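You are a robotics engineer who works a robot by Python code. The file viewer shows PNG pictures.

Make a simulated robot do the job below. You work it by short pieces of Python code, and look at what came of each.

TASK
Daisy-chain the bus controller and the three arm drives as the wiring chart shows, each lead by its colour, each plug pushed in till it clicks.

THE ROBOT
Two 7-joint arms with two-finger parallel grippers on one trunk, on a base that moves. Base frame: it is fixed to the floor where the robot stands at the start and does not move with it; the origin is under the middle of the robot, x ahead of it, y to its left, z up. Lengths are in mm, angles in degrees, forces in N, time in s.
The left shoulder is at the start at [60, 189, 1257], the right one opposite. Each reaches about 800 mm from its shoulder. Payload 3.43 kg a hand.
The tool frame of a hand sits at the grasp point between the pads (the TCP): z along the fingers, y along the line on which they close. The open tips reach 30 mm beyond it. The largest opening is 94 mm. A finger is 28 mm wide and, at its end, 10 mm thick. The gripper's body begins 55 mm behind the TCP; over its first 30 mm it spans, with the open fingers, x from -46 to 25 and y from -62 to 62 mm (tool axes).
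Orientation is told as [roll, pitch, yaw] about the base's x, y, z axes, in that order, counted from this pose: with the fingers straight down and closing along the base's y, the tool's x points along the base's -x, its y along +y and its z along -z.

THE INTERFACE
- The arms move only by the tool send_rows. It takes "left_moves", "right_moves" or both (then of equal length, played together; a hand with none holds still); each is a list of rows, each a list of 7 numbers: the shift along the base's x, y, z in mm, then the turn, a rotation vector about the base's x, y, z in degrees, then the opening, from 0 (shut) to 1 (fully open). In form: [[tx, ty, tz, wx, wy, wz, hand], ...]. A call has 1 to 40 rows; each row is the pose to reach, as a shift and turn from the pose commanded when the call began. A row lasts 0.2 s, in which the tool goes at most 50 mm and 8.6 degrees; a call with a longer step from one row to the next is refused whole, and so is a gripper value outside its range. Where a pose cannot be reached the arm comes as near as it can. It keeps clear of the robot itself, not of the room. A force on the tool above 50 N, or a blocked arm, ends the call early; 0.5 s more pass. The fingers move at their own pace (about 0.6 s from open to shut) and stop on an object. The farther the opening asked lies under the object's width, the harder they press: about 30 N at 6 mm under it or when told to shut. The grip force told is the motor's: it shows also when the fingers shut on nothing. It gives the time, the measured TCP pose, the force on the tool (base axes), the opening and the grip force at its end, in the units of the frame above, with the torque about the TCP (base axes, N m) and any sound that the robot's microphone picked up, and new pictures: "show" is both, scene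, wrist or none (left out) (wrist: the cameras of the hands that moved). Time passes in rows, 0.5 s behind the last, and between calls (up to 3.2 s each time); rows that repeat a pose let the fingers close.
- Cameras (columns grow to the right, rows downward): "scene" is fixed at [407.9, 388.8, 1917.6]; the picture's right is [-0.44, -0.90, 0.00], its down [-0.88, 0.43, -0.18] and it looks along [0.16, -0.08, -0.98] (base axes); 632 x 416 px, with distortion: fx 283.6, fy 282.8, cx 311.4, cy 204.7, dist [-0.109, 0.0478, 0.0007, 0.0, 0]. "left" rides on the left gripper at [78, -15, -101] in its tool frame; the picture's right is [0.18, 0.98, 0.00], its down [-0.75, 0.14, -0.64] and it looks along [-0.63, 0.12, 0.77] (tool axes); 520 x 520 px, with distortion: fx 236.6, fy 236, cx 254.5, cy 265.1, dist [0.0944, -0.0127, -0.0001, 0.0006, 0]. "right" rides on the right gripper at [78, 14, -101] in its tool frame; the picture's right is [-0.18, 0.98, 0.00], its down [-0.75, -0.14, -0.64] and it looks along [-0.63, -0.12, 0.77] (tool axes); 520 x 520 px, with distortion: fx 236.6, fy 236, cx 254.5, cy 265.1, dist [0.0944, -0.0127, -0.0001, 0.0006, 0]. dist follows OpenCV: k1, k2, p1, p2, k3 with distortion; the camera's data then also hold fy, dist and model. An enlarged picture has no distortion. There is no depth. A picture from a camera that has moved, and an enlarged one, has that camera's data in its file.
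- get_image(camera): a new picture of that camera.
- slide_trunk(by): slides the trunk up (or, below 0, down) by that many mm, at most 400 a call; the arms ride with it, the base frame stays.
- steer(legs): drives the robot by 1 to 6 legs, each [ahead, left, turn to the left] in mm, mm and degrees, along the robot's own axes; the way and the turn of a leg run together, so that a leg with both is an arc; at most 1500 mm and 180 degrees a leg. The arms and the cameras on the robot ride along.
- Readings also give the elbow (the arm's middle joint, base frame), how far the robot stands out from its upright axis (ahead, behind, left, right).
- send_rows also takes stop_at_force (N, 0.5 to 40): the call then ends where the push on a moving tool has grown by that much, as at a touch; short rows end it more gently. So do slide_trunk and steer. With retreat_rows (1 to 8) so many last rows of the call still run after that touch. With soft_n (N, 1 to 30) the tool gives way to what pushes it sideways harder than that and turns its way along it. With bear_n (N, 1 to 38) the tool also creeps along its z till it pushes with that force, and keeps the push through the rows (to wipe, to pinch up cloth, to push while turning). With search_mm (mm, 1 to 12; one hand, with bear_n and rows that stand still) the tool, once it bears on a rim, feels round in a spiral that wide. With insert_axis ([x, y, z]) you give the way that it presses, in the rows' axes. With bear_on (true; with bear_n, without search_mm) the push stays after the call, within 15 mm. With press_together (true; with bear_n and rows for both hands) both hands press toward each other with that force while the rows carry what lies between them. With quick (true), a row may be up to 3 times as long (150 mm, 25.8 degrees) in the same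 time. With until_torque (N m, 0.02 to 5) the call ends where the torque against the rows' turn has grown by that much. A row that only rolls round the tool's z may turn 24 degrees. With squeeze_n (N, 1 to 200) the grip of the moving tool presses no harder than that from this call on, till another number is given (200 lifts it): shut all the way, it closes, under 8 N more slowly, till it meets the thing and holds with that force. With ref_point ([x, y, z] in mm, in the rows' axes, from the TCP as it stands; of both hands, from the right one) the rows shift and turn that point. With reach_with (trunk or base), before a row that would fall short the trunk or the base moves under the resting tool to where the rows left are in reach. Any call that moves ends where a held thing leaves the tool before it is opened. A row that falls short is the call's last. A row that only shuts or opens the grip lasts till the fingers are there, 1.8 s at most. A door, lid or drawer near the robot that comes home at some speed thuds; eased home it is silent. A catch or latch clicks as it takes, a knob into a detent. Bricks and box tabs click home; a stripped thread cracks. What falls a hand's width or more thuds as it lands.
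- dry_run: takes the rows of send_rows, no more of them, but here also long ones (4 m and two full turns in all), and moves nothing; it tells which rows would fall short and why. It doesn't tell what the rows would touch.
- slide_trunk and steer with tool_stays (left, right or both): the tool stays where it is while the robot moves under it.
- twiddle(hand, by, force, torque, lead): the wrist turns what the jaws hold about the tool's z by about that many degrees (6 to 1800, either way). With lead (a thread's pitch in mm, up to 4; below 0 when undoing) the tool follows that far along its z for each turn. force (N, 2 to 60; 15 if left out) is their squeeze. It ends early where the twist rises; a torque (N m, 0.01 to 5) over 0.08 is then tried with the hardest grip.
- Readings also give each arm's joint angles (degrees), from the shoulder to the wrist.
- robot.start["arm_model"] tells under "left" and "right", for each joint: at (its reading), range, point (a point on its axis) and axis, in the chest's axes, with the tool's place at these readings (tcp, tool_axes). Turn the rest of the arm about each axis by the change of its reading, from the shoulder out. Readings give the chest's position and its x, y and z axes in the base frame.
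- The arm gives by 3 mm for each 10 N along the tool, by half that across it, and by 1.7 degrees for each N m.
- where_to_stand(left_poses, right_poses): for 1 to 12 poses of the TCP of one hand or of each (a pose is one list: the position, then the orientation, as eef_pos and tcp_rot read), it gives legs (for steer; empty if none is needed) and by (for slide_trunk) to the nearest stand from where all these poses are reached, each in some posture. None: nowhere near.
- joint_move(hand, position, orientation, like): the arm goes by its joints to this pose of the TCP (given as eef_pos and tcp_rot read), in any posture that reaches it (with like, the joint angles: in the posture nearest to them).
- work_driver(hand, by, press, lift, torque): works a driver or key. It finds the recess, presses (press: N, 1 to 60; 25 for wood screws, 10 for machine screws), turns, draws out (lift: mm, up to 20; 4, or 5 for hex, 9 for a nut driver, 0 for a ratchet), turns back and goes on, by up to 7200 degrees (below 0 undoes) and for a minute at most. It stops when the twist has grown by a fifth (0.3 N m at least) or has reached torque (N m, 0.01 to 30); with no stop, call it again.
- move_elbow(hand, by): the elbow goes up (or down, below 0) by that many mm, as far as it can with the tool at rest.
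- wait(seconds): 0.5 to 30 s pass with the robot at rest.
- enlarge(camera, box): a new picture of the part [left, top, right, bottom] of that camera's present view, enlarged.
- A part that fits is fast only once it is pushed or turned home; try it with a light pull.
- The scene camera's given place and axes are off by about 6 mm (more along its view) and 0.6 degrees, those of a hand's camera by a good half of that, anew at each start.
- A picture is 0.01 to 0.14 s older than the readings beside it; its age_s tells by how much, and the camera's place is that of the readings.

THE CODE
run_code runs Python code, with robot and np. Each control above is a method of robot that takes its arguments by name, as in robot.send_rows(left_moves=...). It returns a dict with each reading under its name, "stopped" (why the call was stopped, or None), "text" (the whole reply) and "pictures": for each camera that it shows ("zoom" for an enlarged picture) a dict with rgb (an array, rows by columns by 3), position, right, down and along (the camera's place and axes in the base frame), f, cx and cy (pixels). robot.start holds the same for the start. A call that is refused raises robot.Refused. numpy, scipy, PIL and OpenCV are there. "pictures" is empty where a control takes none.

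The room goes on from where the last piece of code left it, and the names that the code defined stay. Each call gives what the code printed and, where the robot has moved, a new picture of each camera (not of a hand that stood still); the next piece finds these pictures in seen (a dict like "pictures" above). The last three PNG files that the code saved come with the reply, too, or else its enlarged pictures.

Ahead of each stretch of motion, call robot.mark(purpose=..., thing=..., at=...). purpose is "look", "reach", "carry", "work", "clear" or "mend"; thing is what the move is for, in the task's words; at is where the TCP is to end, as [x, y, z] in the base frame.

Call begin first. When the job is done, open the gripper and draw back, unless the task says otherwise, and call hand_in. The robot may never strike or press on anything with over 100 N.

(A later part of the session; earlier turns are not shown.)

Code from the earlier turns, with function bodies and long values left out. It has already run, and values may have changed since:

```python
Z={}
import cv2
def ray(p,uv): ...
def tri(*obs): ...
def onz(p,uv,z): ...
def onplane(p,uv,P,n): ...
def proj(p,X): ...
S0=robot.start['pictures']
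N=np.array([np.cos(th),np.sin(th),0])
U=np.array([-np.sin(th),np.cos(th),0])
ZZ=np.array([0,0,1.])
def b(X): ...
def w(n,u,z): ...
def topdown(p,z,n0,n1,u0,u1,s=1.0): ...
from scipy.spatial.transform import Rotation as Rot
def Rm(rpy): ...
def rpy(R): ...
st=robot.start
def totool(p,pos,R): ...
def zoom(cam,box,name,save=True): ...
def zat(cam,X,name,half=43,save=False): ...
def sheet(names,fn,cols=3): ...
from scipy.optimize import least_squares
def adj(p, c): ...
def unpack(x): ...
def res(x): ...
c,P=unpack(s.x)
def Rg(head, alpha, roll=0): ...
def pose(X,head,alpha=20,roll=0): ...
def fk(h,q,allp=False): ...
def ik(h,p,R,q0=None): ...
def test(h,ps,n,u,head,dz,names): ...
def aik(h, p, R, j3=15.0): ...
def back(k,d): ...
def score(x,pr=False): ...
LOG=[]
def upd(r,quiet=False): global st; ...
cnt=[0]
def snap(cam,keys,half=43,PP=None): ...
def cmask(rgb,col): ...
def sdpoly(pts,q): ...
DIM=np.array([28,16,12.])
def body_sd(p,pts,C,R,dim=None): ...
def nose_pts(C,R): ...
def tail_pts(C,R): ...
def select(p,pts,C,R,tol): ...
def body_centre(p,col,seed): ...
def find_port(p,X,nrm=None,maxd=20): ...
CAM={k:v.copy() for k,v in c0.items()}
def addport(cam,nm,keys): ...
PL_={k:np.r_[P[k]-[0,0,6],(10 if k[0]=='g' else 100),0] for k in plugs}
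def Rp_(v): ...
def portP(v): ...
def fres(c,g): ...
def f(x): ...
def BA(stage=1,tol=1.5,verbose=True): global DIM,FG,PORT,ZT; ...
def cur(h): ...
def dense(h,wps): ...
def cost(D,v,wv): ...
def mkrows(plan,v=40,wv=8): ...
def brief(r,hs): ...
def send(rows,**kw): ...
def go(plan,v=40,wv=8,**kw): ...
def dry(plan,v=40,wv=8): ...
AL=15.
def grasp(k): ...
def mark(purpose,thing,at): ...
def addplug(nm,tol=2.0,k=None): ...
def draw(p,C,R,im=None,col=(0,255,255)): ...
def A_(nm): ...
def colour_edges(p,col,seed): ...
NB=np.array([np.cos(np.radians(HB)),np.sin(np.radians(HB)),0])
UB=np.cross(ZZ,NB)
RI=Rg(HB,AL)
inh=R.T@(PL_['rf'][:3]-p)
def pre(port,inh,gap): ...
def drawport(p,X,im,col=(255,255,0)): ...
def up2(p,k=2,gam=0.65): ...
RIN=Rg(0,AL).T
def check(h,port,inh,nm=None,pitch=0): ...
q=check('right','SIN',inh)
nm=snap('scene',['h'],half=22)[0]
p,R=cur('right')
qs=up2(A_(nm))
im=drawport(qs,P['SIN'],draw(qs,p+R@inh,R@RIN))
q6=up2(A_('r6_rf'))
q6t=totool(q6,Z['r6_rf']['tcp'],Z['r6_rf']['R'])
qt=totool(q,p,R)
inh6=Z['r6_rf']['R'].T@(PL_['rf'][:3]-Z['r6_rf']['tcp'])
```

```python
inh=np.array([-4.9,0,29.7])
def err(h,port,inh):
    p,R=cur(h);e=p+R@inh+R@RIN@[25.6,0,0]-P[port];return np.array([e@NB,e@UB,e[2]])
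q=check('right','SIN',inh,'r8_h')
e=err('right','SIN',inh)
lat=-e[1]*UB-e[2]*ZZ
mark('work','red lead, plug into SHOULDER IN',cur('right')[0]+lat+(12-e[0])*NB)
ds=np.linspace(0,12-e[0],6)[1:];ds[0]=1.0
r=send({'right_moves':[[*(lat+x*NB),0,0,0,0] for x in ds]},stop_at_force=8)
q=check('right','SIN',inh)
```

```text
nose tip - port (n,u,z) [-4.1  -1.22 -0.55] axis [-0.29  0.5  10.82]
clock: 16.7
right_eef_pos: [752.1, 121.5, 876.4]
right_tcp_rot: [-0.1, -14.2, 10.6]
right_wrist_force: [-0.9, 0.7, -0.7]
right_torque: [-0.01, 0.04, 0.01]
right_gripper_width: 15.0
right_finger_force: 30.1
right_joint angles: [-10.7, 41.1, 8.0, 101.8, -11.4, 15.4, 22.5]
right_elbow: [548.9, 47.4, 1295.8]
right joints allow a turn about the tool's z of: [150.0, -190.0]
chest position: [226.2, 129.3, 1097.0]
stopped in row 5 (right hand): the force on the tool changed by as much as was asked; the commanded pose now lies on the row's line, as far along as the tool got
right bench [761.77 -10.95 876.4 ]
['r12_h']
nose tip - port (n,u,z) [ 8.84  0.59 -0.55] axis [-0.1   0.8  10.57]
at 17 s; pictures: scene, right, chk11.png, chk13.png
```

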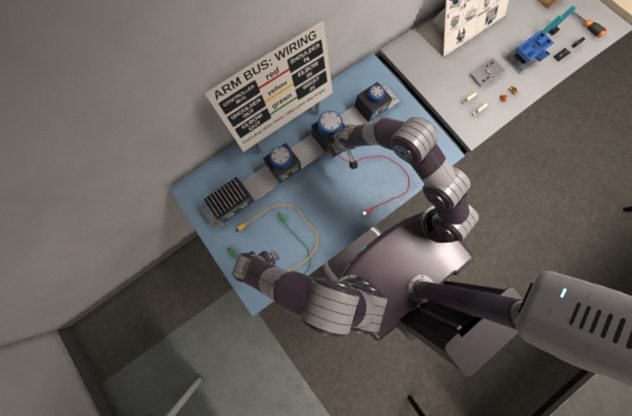

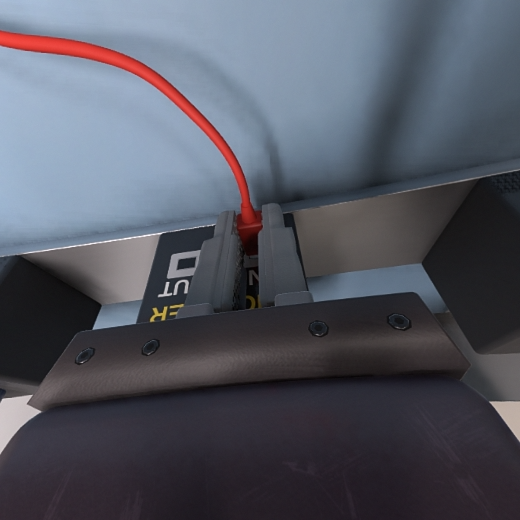

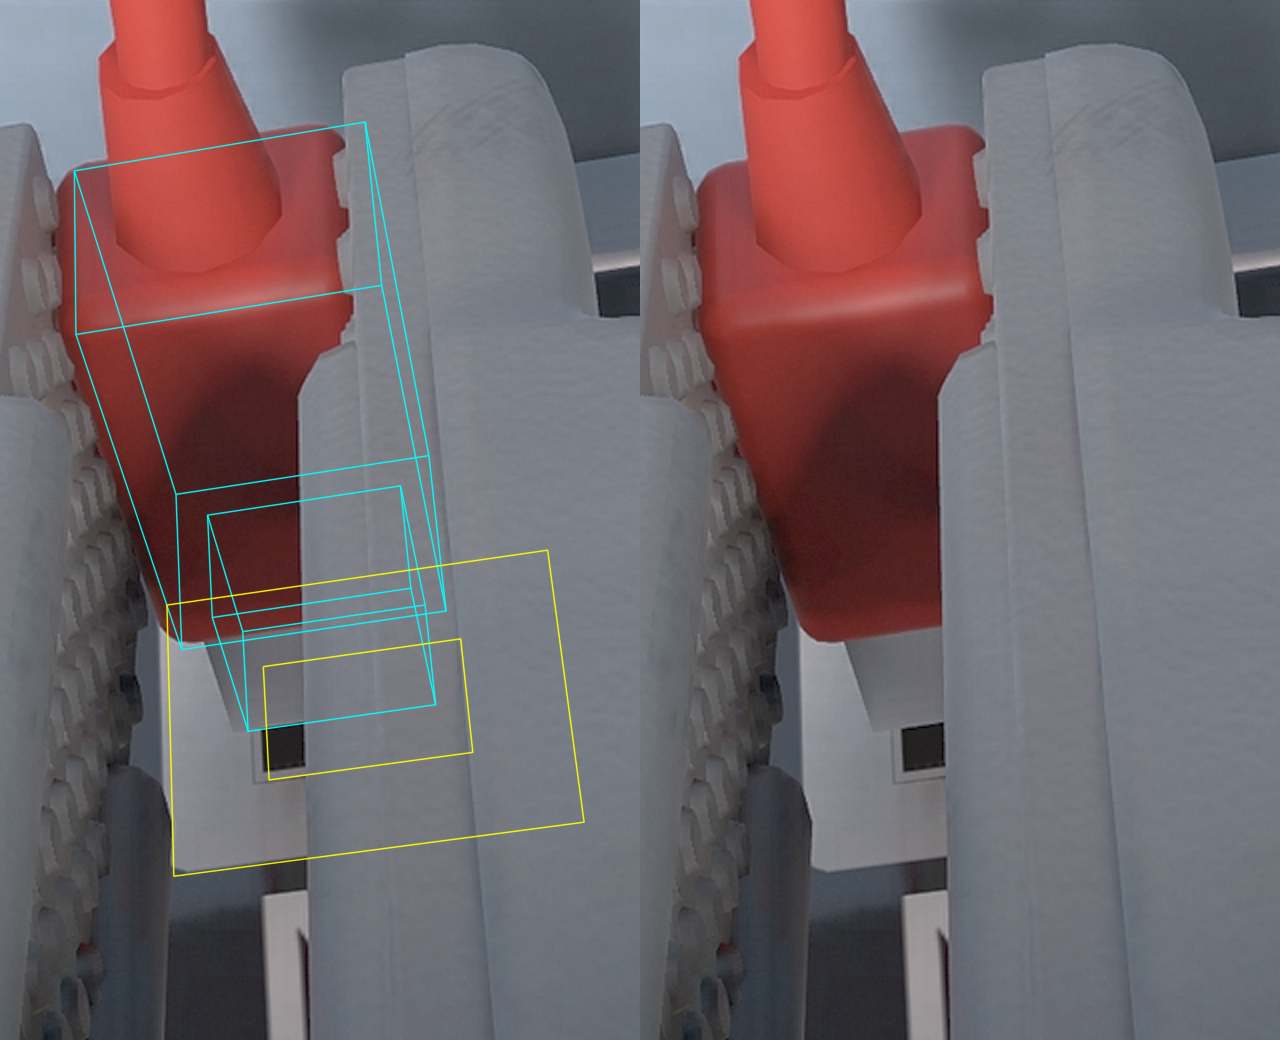

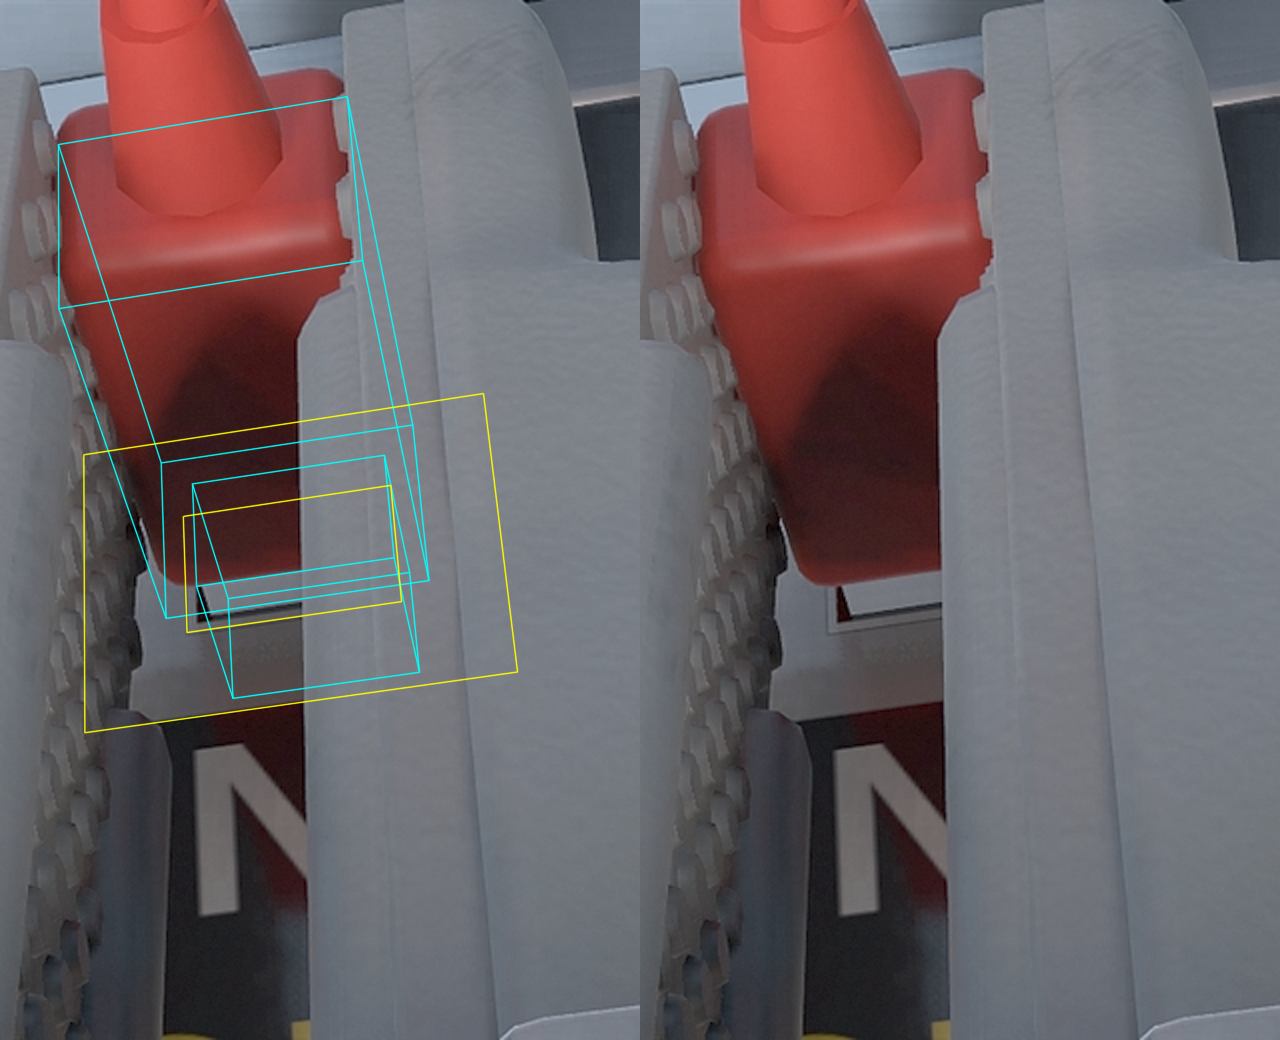

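```python
for nm in ['r1_rf','r3_rf','r5_rf','r6_rf','r7_h','r8_h','r12_h','l2_yf','l4_yf']:
    t=totool(Z[nm],Z[nm]['tcp'],Z[nm]['R']);print(nm,t['position'],t['along']*100,t['right']*100)
r=send({'right_moves':[[*(x*NB),0,0,0,0] for x in [2,4,6,7.5,9]]},stop_at_force=25)
q=check('right','SIN',inh)
```

```text
r1_rf [  77.1    14.21 -101.98] [-63.12 -11.77  76.67] [-18.35  98.3   -0.02]
r3_rf [  77.36   12.23 -101.29] [-63.09 -11.83  76.68] [-18.35  98.3    0.08]
r5_rf [ 77.55  14.56 -99.87] [-63.01 -11.91  76.73] [-18.51  98.28   0.04]
r6_rf [  76.87   14.14 -100.13] [-62.95 -12.04  76.76] [-18.68  98.25   0.09]
r7_h [  77.53   13.66 -100.17] [-63.32 -11.94  76.47] [-18.55  98.26  -0.  ]
r8_h [  77.53   13.66 -100.17] [-63.32 -11.94  76.47] [-18.55  98.26  -0.  ]
r12_h [ 78.86  14.85 -99.92] [-63.28 -11.93  76.51] [-18.44  98.28   0.08]
l2_yf [  77.29  -15.55 -102.28] [-63.07  11.89  76.69] [18.29 98.32 -0.21]
l4_yf [  76.31  -14.17 -100.12] [-63.04  11.94  76.7 ] [18.42 98.29 -0.17]
clock: 18.0
right_eef_pos: [754.4, 122.7, 875.8]
right_tcp_rot: [-0.1, -14.3, 10.5]
right_wrist_force: [-6.9, -0.9, -1.7]
right_torque: [-0.08, 0.27, -0.01]
right_gripper_width: 15.0
right_finger_force: 29.9
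right_joint angles: [-10.6, 41.9, 7.7, 100.6, -10.8, 16.1, 21.9]
right_elbow: [552.5, 49.1, 1288.6]
right joints allow a turn about the tool's z of: [150.0, -190.0]
chest position: [225.0, 127.0, 1096.5]
heard: snap
right bench [764.25 -10.16 875.8 ]
['r14_h']
nose tip - port (n,u,z) [11.37  1.27 -1.08] axis [-0.1   0.7  10.47]
at 18 s; pictures: scene, right, chk15.png
```

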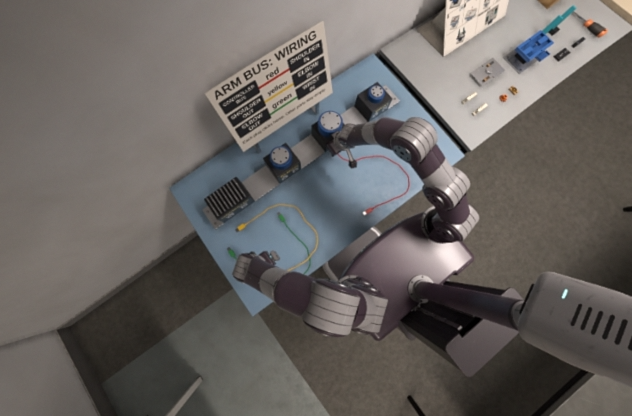

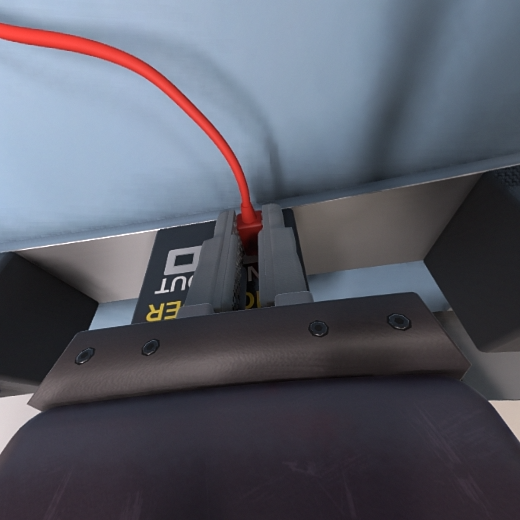

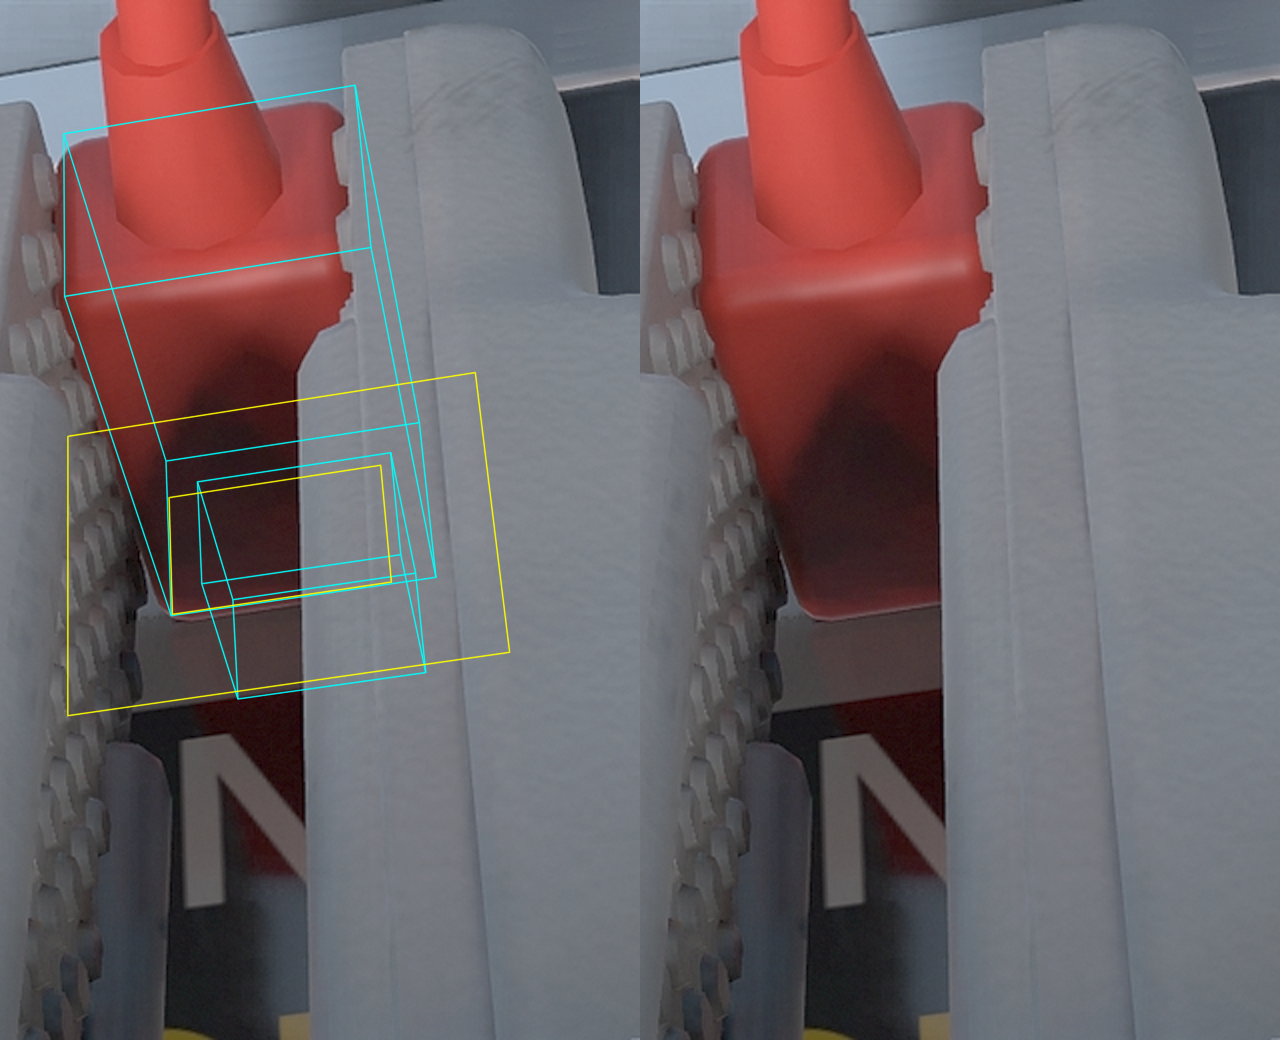

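```python
MP={'right':np.array([77.6,14.5,-100.8]),'left':np.array([77.6,-14.5,-100.8])}
def mount(h):
    sg=1 if h=='right' else -1
    al_=np.array([-.6314,-.1187*sg,.7663]);al_/=np.linalg.norm(al_);rt=np.array([-.1843*sg,.9829,0]);rt-=al_*(rt@al_);rt/=np.linalg.norm(rt)
    return np.stack([rt,np.cross(al_,rt),al_],1)
def tcp_of(p,h):
    C=np.stack([p['right'],p['down'],p['along']],1);u_,s_,v_=np.linalg.svd(C);R=u_@v_@mount(h).T
    return p['position']-R@MP[h],R
def cur(h): return tcp_of(robot.get_image(camera=h)['pictures'][h],h)
for nm in ['r5_rf','r6_rf','r8_h','r12_h','r14_h']:
    p,R=tcp_of(Z[nm],'right');print(nm,b(p),rpy(R))
p,R=tcp_of(Z['r6_rf'],'right');inh=R.T@(PL_['rf'][:3]-p);print(inh)
mark('work','red plug in SHOULDER IN, light pull',cur('right')[0])
r=send({'right_moves':[[*(-x*NB),0,0,0,0] for x in [3,5.5,7]]},stop_at_force=12)
print(b(cur('right')[0]))
```

```text
r5_rf [731.06  13.82 863.05] [ -0.08 -15.01 101.36]
r6_rf [732.8   14.66 832.23] [  0.22 -14.98 100.86]
r8_h [749.13 -13.94 875.86] [ -0.29 -14.64  10.84]
r12_h [760.89 -10.68 875.42] [ -0.15 -14.3   10.61]
r14_h [765.48 -10.68 875.92] [ -0.12 -14.24  10.58]
[-4.3   1.18 28.96]
clock: 18.9
right_eef_pos: [754.0, 122.6, 875.4]
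right_tcp_rot: [0.0, -15.0, 10.5]
right_wrist_force: [9.5, 0.3, -4.6]
right_torque: [-0.03, -0.1, 0.0]
right_gripper_width: 15.0
right_finger_force: 29.8
right_joint angles: [-10.8, 40.8, 8.5, 101.7, -12.9, 14.3, 24.1]
right_elbow: [551.1, 49.1, 1295.4]
right joints allow a turn about the tool's z of: [150.0, -190.0]
chest position: [229.0, 129.0, 1096.9]
right bench [763.83 -10.19 875.4 ]
[765.08 -11.99 875.51]
at 19 s; pictures: scene
```

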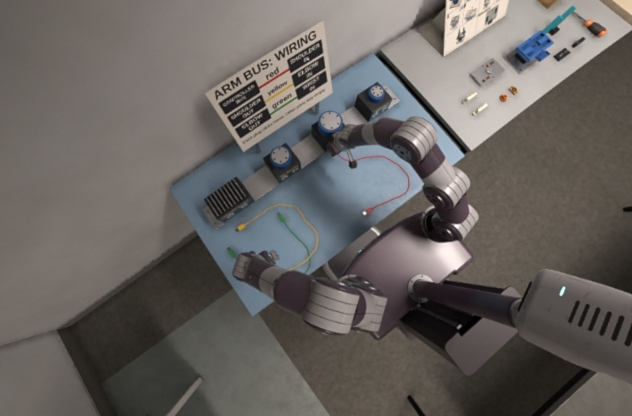

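```python
def cur(h):
    p,R=tcp_of(robot.get_image(camera=h)['pictures'][h],h)
    p2,R2=np.array(st[h+'_eef_pos'],float),Rm(st[h+'_tcp_rot'])
    return (p+p2)/2,Rot.from_matrix([R,R2]).mean().as_matrix()
park=w(590,-200,960)
mark('clear','red plug in SHOULDER IN',park)
send({'right_moves':[[*(4*NB),0,0,0,0.34]]})
p,R=cur('right')
go({'right':[(p+[0,0,35]-14*NB,R,0.34),(park,Rg(15,5),0.38)]})
g,R=grasp('yf');mark('reach','yellow lead, plug for SHOULDER OUT',g)
plan={'left':[(g+[0,0,115]-35*N,Rg(85,13),0.40),(g+[0,0,25],R,0.36)]};dry(plan)
go(plan)
n8=snap('left',['yf'],half=50)+snap('left',['LAN'],half=65)+snap('right',['SIN','SOUT','WIN'])
sheet([draw(A_(n8[0]),PL_['yf'][:3],Rp_(PL_['yf'])),drawport(A_(n8[1]),P['LAN'],Z[n8[1]]['rgb'].copy())]+n8[2:],'v5.png')
```

```text
clock: 19.7
right_eef_pos: [755.3, 123.5, 876.6]
right_tcp_rot: [0.0, -15.0, 10.5]
right_wrist_force: [0.3, -0.3, 0.6]
right_torque: [-0.01, 0.04, -0.01]
right_gripper_width: 31.9
right_finger_force: 0.1
right_joint angles: [-11.0, 41.2, 8.2, 101.2, -12.5, 14.9, 23.9]
right_elbow: [548.5, 48.2, 1294.0]
right joints allow a turn about the tool's z of: [150.0, -190.0]
chest position: [226.5, 128.5, 1097.4]
right bench [765.27  -9.53 876.6 ]
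clock: 22.2
right_eef_pos: [618.1, -97.4, 957.5]
right_tcp_rot: [-0.1, -4.7, 15.1]
right_wrist_force: [-0.2, -0.2, 0.1]
right_torque: [-0.01, 0.01, 0.02]
right_gripper_width: 35.0
right_finger_force: 0.1
right_joint angles: [23.3, 12.3, 10.3, 129.4, 5.3, 23.8, -31.4]
right_elbow: [445.5, -72.3, 1386.4]
right joints allow a turn about the tool's z of: [200.0, -140.0]
chest position: [227.0, 126.6, 1096.8]
right bench [ 591.8  -203.25  957.5 ]
rows 14 every row is in reach
clock: 26.0
left_eef_pos: [641.3, 581.2, 860.3]
left_tcp_rot: [-0.2, -15.1, 101.0]
left_wrist_force: [0.4, 0.1, 0.1]
left_torque: [-0.03, 0.0, -0.02]
left_gripper_width: 33.7
left_finger_force: 0.1
left_joint angles: [15.1, 42.5, 20.1, 81.2, -26.0, 34.6, 95.5]
left_elbow: [481.8, 443.4, 1257.4]
left joints allow a turn about the tool's z of: [270.0, -80.0]
chest position: [226.3, 127.7, 1097.7]
left bench [732.48 461.01 860.3 ]
['l16_yf']
['l17_LAN']
['r18_SIN', 'r18_SOUT', 'r18_WIN']
at 26 s; pictures: scene, right, left, v5.png
```

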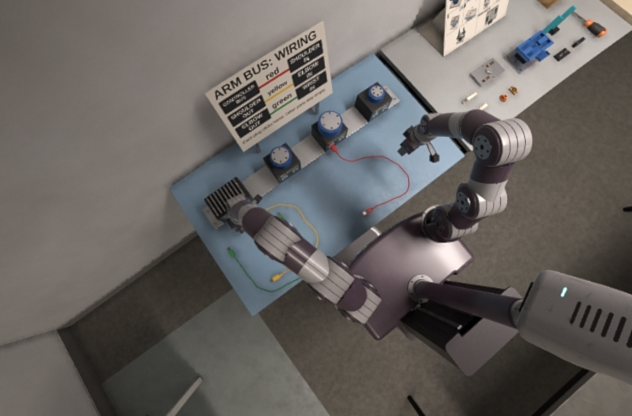

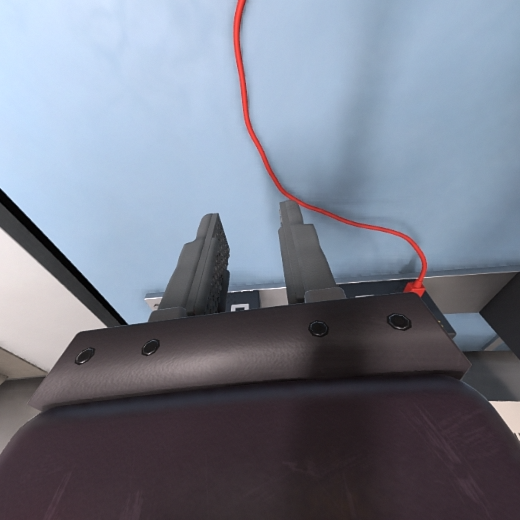

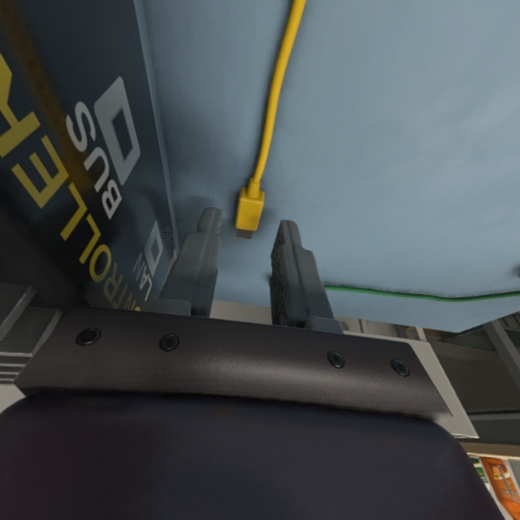

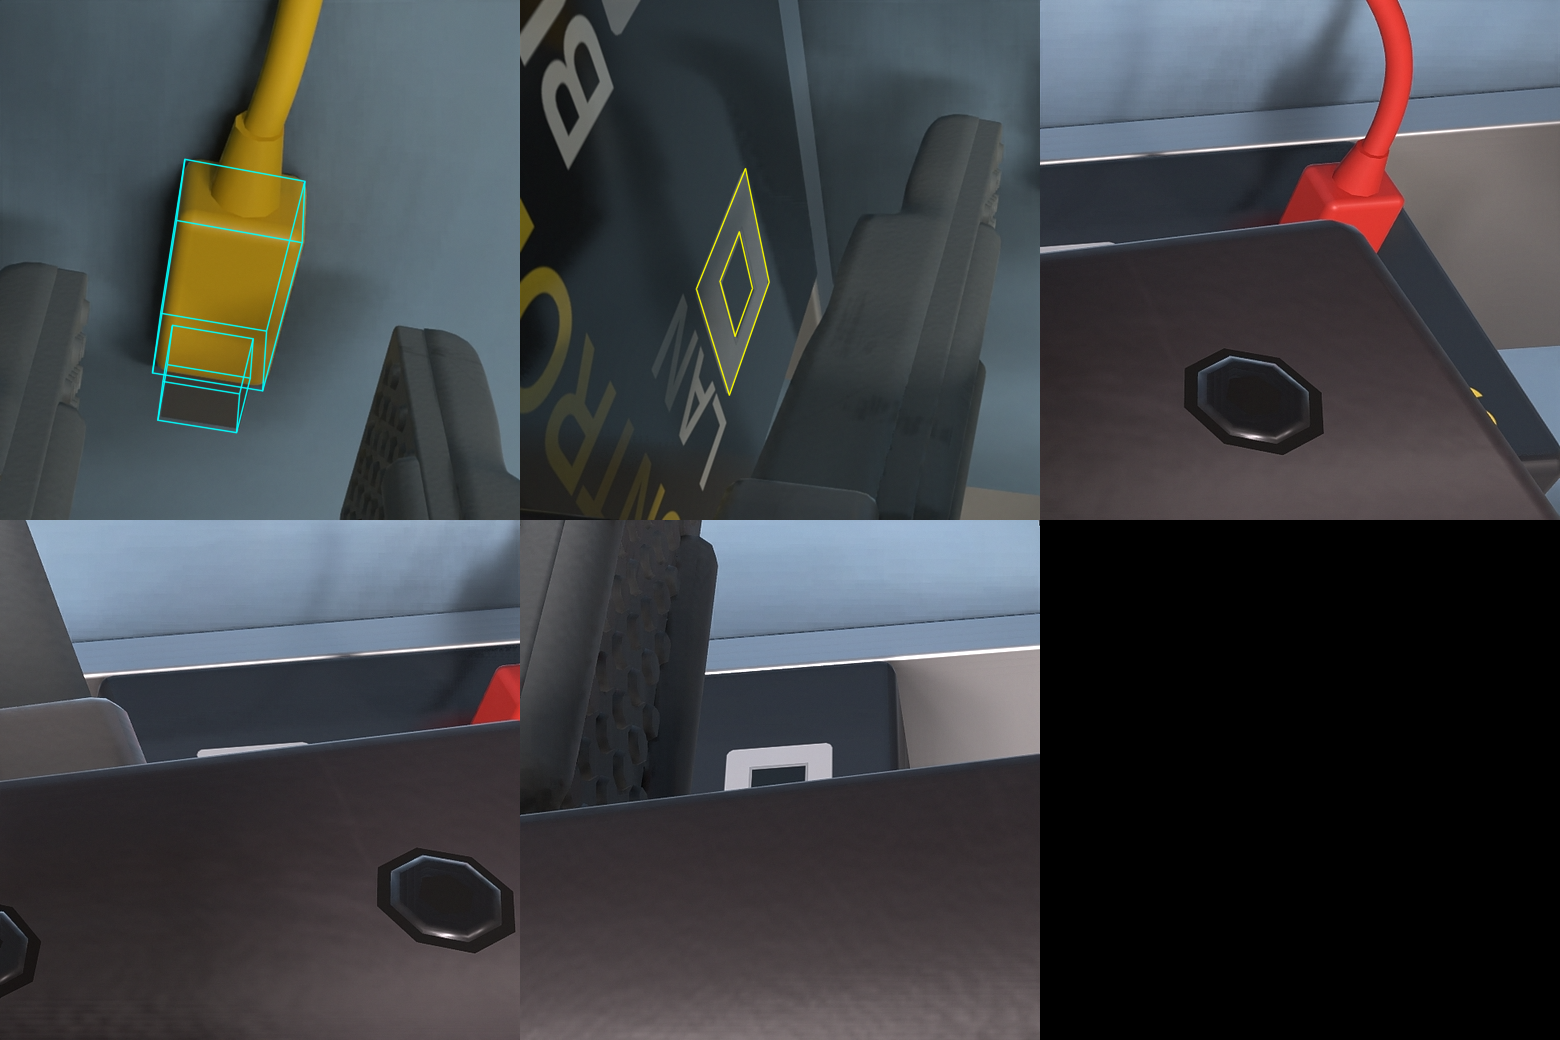

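```python
INH0=np.array([-3.7,0,29.6])
def grasp(k):
    v=PL_[k];R=Rg(v[3],AL);return np.r_[v[:2],805.8]-R@INH0,R
def fixcam(nm,h):
    # picture with its camera set from the averaged tool pose and the fitted mount
    p,R=cur(h);q=dict(Z[nm]);q['position']=p+R@MP[h];q['right'],q['down'],q['along']=(R@mount(h)).T
    return adj(q,CAM[h[0]])
def inhand(h,col,inh):
    p,R=cur(h);P['h']=p+R@inh;nm=snap(h,['h'],half=46)[0];q=fixcam(nm,h);Rq=R@RIN
    pts=colour_edges(q,col,None)[0];C=p+R@inh
    for t in [3.5,1.5,0.7]:
        # keep the rear-bottom and front-top edges only
        s_=q['f']/150;keep=[]
        for e1,z in[(-DIM[0]/2+.5,-DIM[2]/2+.5),(DIM[0]/2-.5,DIM[2]/2-.5)]:
            Y=np.array([Rq.T@(onplane(q,uv,C+Rq@[0,0,z],Rq[:,2])-C) for uv in pts[::2]]);sg=1 if h=='right' else -1
            ok=abs(Y[:,0]-e1)<t
            ok&=((abs(Y[:,1])>4.8)&(abs(Y[:,1])<6.3)) if e1<0 else ((sg*Y[:,1]>-6)&(sg*Y[:,1]<-2.5))
            keep.append(np.median(Y[ok,0]-e1) if ok.sum()>3 else np.nan)
        C=C+Rq[:,0]*keep[1]
    print('edge residuals rear,front',np.round(keep,2));return R.T@(C-p),nm
def check(h,port,inh,nm=None,pitch=0):
    p,R=cur(h)
    if nm is None:
        P['h']=p+R@inh+R@RIN@[10,0,0];nm=snap(h,['h'],half=46)[0]
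    q=up2(fixcam(nm,h));C=p+R@inh;Rq=R@RIN@Rot.from_euler('y',pitch,degrees=True).as_matrix()
    im=drawport(q,P[port],draw(q,C,Rq));cnt[0]+=1
    sheet([im[60:1000,240:800],q['rgb'][60:1000,240:800]],f'chk{cnt[0]}.png')
    e=C+Rq@[25.6,0,0]-P[port];print('nose tip - port (n,u,z)',np.array([e@NB,e@UB,e[2]]),'axis',Rot.from_matrix(Rq).as_euler('xyz',degrees=True))
    return q
g,R=grasp('yf');g=g-1.0*N;print(b(cur('left')[0]),b(g))
r=go({'left':[(g,R,0.36)]},v=10,stop_at_force=6)
if cur('left')[0][2]<835.5:
    r=send({'left_moves':[[0,0,0.5 if r['stopped'] else 0,0,0,0,0]]})
    p,R=cur('left');inh=R.T@(PL_['yf'][:3]-p);print(inh);inh[1]=0
    inh,nm=inhand('left','y',inh);print(inh);check('left','LAN',inh,nm)
```

```text
[732.25 460.75 860.45] [731.04 460.82 833.43]
clock: 27.5
left_eef_pos: [639.7, 580.5, 833.1]
left_tcp_rot: [0.2, -14.9, 100.8]
left_wrist_force: [-1.1, -1.4, 3.1]
left_torque: [-0.05, -0.01, 0.0]
left_gripper_width: 33.6
left_finger_force: 0.1
left_joint angles: [15.1, 45.8, 21.3, 79.3, -27.6, 32.5, 97.4]
left_elbow: [490.0, 449.2, 1237.5]
left joints allow a turn about the tool's z of: [270.0, -80.0]
chest position: [226.3, 127.6, 1097.7]
left bench [730.78 460.6  833.1 ]
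clock: 28.1
left_eef_pos: [640.3, 581.7, 832.1]
left_tcp_rot: [0.0, -14.9, 100.8]
left_wrist_force: [2.2, -0.2, 2.3]
left_mean force: [0.44, -0.22, 2.39]
left_torque: [-0.02, -0.09, -0.02]
left_gripper_width: 14.9
left_finger_force: 29.8
left_joint angles: [15.1, 45.9, 21.3, 79.2, -27.5, 32.4, 97.2]
left_elbow: [490.0, 449.2, 1237.5]
left joints allow a turn about the tool's z of: [270.0, -80.0]
chest position: [226.3, 127.5, 1097.7]
left bench [731.58 461.68 832.1 ]
[-4.   -0.44 28.66]
['l19_h']
edge residuals rear,front [nan  0.]
[-4.04 -0.   28.67]
nose tip - port (n,u,z) [-52.2   22.52 -43.27] axis [  0.02   0.1  100.8 ]
at 28 s; pictures: scene, left, chk20.png
```

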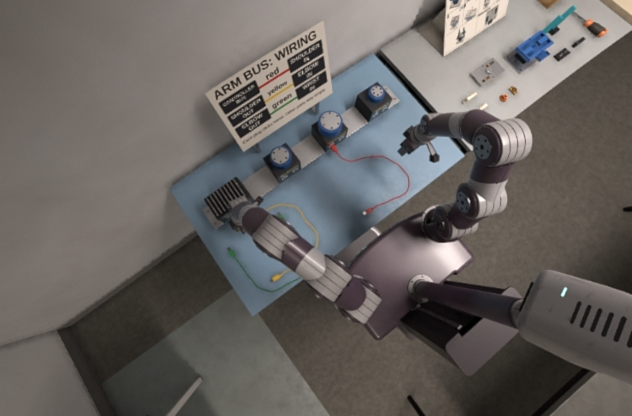

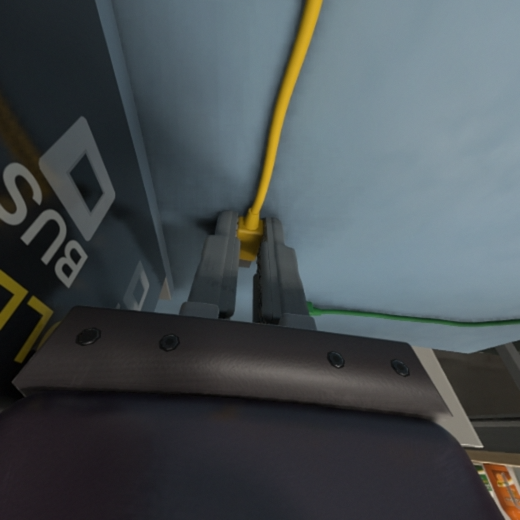

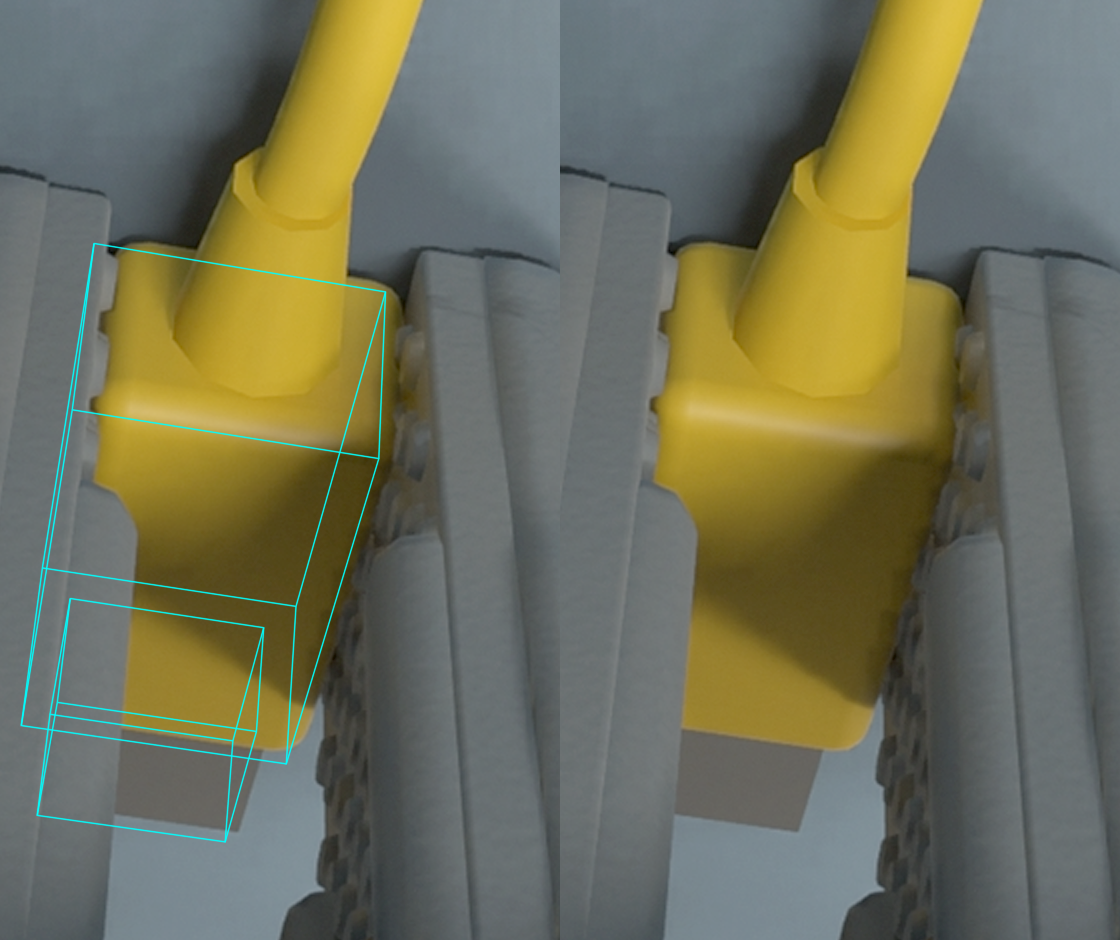

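```python
inh=np.array([-3.4,0.85,28.85])
p,R=cur('left');t=pre('SOUT',inh,6)
plan={'left':[(p+[0,0,40]-10*N-10*U,Rg(95,AL),0),(w(705,300,920),Rg(55,AL),0),(w(700,20,925),Rg(14,AL),0),(t-22*NB+[0,0,22],RI,0),(t,RI,0)]}
rows=mkrows(plan,v=35);d=robot.dry_run(**rows)['text'];print(len(rows['left_moves']),d)
if 'every row' in d:
    mark('carry','yellow lead, plug for SHOULDER OUT',t);send(rows);q=check('left','SOUT',inh)
```

```text
21 every row is in reach
clock: 33.3
left_eef_pos: [748.8, 67.4, 873.7]
left_tcp_rot: [0.4, -15.0, 11.0]
left_wrist_force: [0.4, 0.0, -0.6]
left_torque: [-0.04, -0.01, -0.03]
left_gripper_width: 14.9
left_finger_force: 30.5
left_joint angles: [-42.5, 56.2, 10.2, 62.7, -15.6, 40.7, 52.7]
left_elbow: [496.5, 178.1, 1218.0]
left joints allow a turn about the tool's z of: [220.0, -120.0]
chest position: [226.2, 126.9, 1095.8]
left bench [749.13 -63.65 873.7 ]
['l21_h']
nose tip - port (n,u,z) [-6.4   0.97 -1.96] axis [ 0.32 -0.01 11.05]
at 33 s; pictures: scene, left, chk22.png
```

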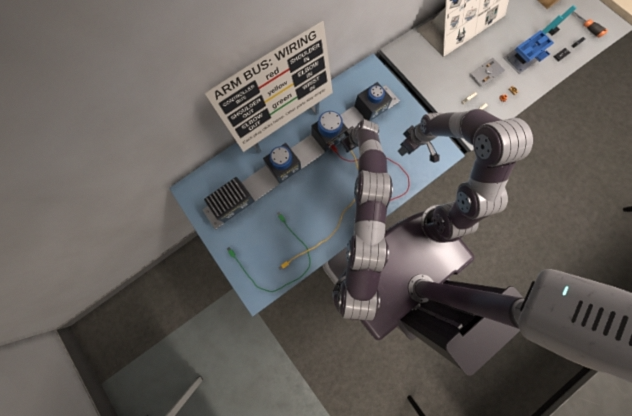

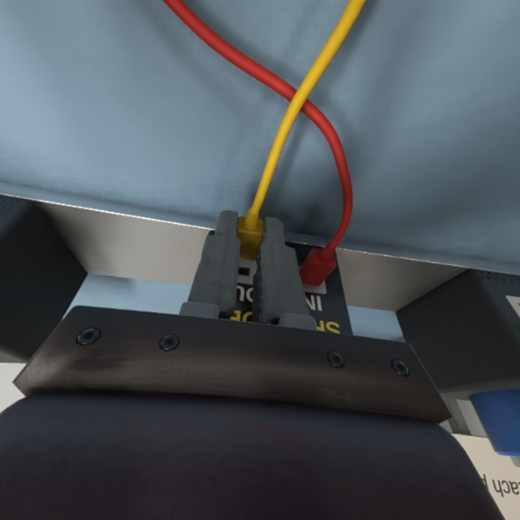

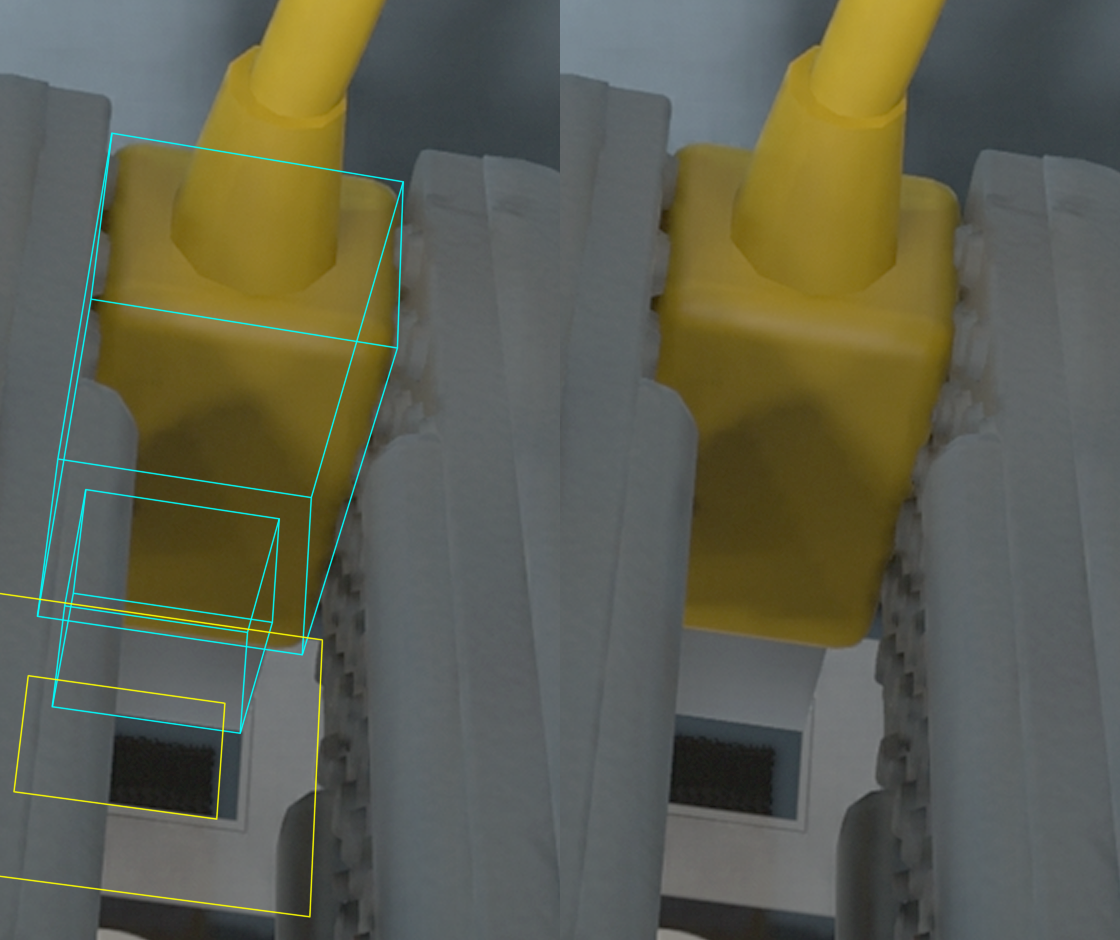

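```python
def push(h,e,thing,extra=3.5):
    lat=-e[1]*UB-e[2]*ZZ;tot=11.4+extra-e[0];p0=cur(h)[0]
    mark('work',thing,p0+lat+(11.4-e[0])*NB)
    ds=np.r_[1.0,np.linspace(1.0,tot-6,max(2,int(np.ceil((tot-7)/3.6))+1))[1:],tot-3.8,tot-1.8,tot]
    r=send({h+'_moves':[[*(lat+x*NB),0,0,0,0] for x in ds]},stop_at_force=25)
    print('depth',e[0]+(cur(h)[0]-p0)@NB);return r
def tug(h):
    F=-np.array(st[h+'_wrist_force'])@NB;d=max(F,0)/2.35+2.2;p0=cur(h)[0]
    r=send({h+'_moves':[[*(-x*d*NB),0,0,0,0] for x in [0.55,1]]})
    print('moved',(cur(h)[0]-p0)@NB);return r
r=push('left',[-6.4,-0.25,-1.9],'yellow lead, plug into SHOULDER OUT')
if 'snap' in r['text'] or 'click' in r['text']: tug('left')
q=check('left','SOUT',inh)
```

```text
clock: 35.3
left_eef_pos: [766.9, 70.6, 876.0]
left_tcp_rot: [0.3, -14.5, 10.8]
left_wrist_force: [-7.6, -3.7, -2.4]
left_torque: [-0.13, 0.24, -0.05]
left_gripper_width: 14.9
left_finger_force: 29.4
left_joint angles: [-40.9, 60.2, 7.7, 57.6, -13.5, 44.3, 48.9]
left_elbow: [506.5, 181.0, 1204.3]
left joints allow a turn about the tool's z of: [220.0, -120.0]
chest position: [227.0, 125.8, 1096.7]
heard: snap
left bench [767.51 -63.64 876.  ]
depth 11.879969102089335
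clock: 36.0
left_eef_pos: [766.8, 70.6, 875.7]
left_tcp_rot: [0.2, -15.0, 10.9]
left_wrist_force: [2.8, -0.3, -1.9]
left_torque: [-0.02, -0.03, -0.03]
left_gripper_width: 14.9
left_finger_force: 30.1
left_joint angles: [-41.2, 59.3, 8.3, 58.6, -14.4, 43.2, 50.1]
left_elbow: [503.0, 177.2, 1206.1]
left joints allow a turn about the tool's z of: [220.0, -120.0]
chest position: [229.0, 126.6, 1096.3]
left bench [767.41 -63.63 875.7 ]
moved 0.03280626517747652
['l23_h']
nose tip - port (n,u,z) [11.89  0.97 -0.58] axis [ 0.2   0.03 10.95]
at 36 s; pictures: scene, left, chk24.png
```

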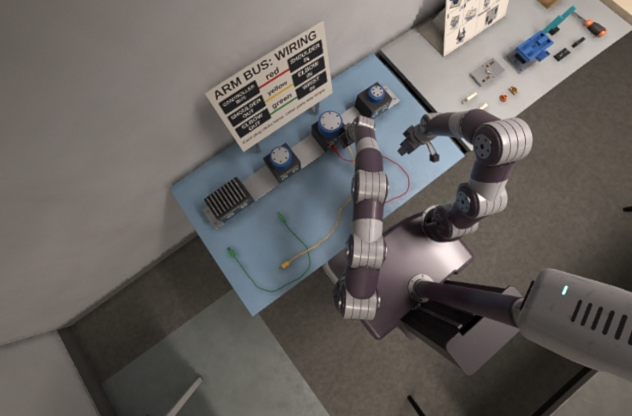

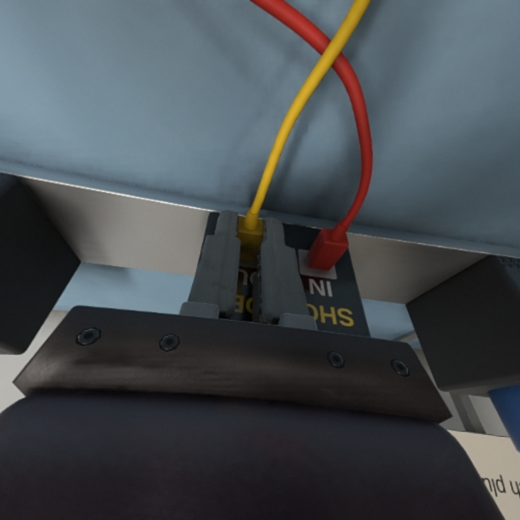

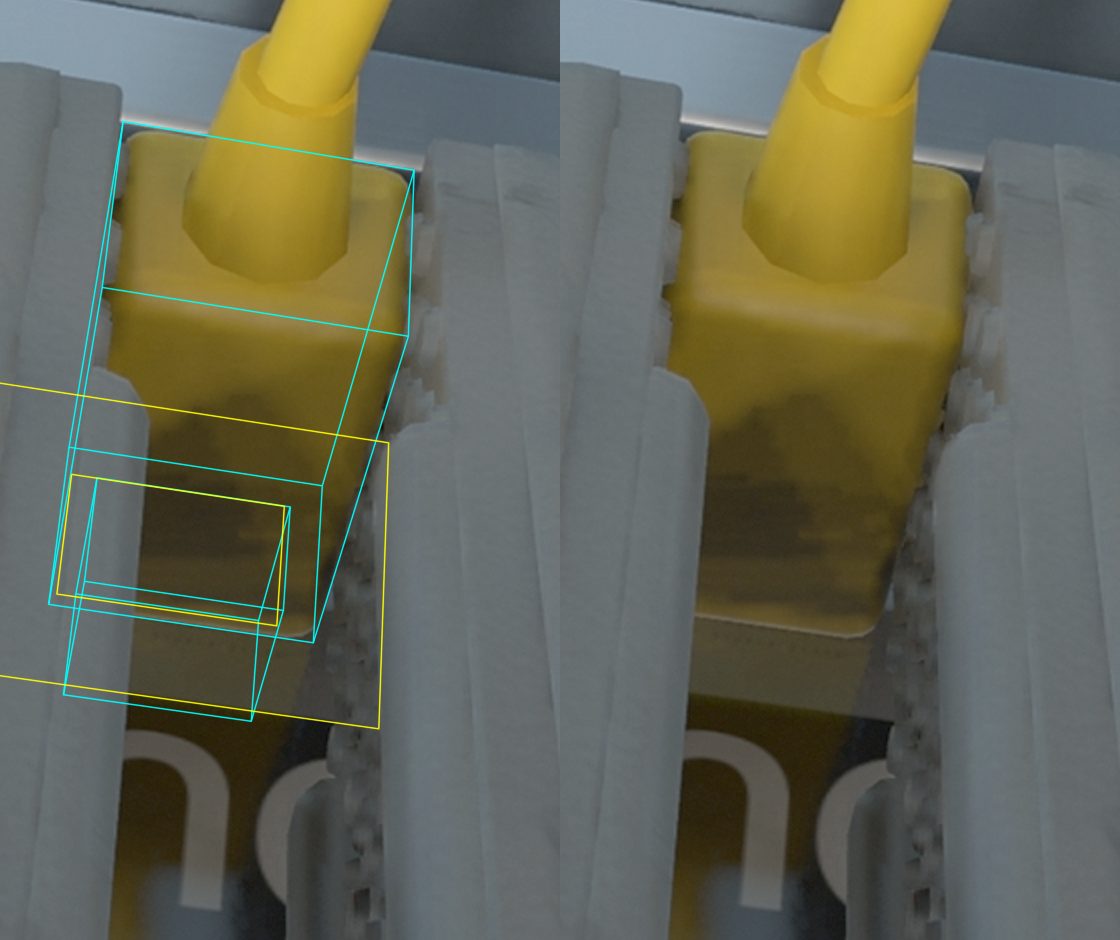

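```python
def refit(nm,k,seed=None,head=None,pic=None,scan=False):
    p=pic if pic is not None else adj(Z[nm],CAM[nm[0]]);v=PL_[k].copy();v[2]=805.8;v[4]=0
    ce=body_centre(p,k[0],proj(p,v[:3] if seed is None else seed)[0]);pts=colour_edges(p,k[0],ce)[0];v[:3]=onz(p,ce,v[2])
    if head is not None:v[3]=head
    for t in [4,2.5,1.5,1.0,0.7]:
        sel=select(p,pts,v[:3],Rp_(v),t)
        s=least_squares(lambda x:body_sd(p,sel,np.r_[x[:2],v[2]],Rp_(np.r_[0,0,0,x[2],0])),v[[0,1,3]],loss='soft_l1');v[[0,1,3]]=s.x
    print(nm,k,b(v[:3]),v[3].round(1),'rms',np.sqrt(np.mean(s.fun**2)).round(2),'was',b(PL_[k][:3]),PL_[k][3].round(1))
    return v,draw(p,v[:3],Rp_(v))
g,Rgl=grasp('gl');hov=g+[0,0,110]
mark('clear','yellow plug in SHOULDER OUT',hov)
send({'left_moves':[[*(1*NB),0,0,0,0.32]]})
p,R=cur('left')
go({'left':[(p+[0,0,40]-16*NB,R,0.32),(w(690,100,950),R,0.36),(hov,Rgl,0.38)]},v=45)
P['yn']=onz(adj(S0['scene'],CAM['s']),(285,265),806)
nm=snap('scene',['yn'],half=35)[0];v,im=refit(nm,'yn',P['yn'],100);PL_['yn']=v;P['yn']=v[:3]
nl=snap('left',['gl'])[0];v2,im2=refit(nl,'gl')
sheet([im,im2],'v6.png')
g,R=grasp('yn')
plan={'right':[(w(585,150,950),Rg(65,12),0.38),(g+[0,0,70]-25*U+10*N,R,0.38),(g+[0,0,25],R,0.38)]};dry(plan)
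```

```text
clock: 36.7
left_eef_pos: [764.8, 68.7, 876.7]
left_tcp_rot: [0.3, -14.9, 10.9]
left_wrist_force: [-0.2, 0.3, -0.3]
left_torque: [0.0, 0.0, 0.02]
left_gripper_width: 30.1
left_finger_force: 0.1
left_joint angles: [-41.3, 59.1, 8.3, 58.7, -14.4, 43.4, 50.1]
left_elbow: [506.3, 180.1, 1205.6]
left joints allow a turn about the tool's z of: [220.0, -120.0]
chest position: [227.6, 125.9, 1096.3]
left bench [765.11 -65.15 876.7 ]
clock: 41.4
left_eef_pos: [550.8, 666.1, 942.0]
left_tcp_rot: [-0.2, -15.4, 11.9]
left_wrist_force: [0.5, -0.1, -0.2]
left_torque: [0.03, -0.02, 0.05]
left_gripper_width: 35.6
left_finger_force: 0.0
left_joint angles: [41.0, 27.7, 18.6, 93.1, 20.1, 30.5, -57.2]
left_elbow: [371.7, 492.0, 1322.2]
left joints allow a turn about the tool's z of: [110.0, -230.0]
chest position: [226.0, 128.0, 1098.4]
left bench [658.1  560.34 942.  ]
['s25_yn']
s25_yn yn [510.41 411.91 805.8 ] 99.6 rms 0.34 was [489.29 469.86 805.89] 95.4
['l26_gl']
l26_gl gl [668.24 559.02 805.8 ] 11.8 rms 0.79 was [668.02 560.33 805.8 ] 11.8
rows 19 every row is in reach
at 41 s; pictures: scene, left, v6.png
```

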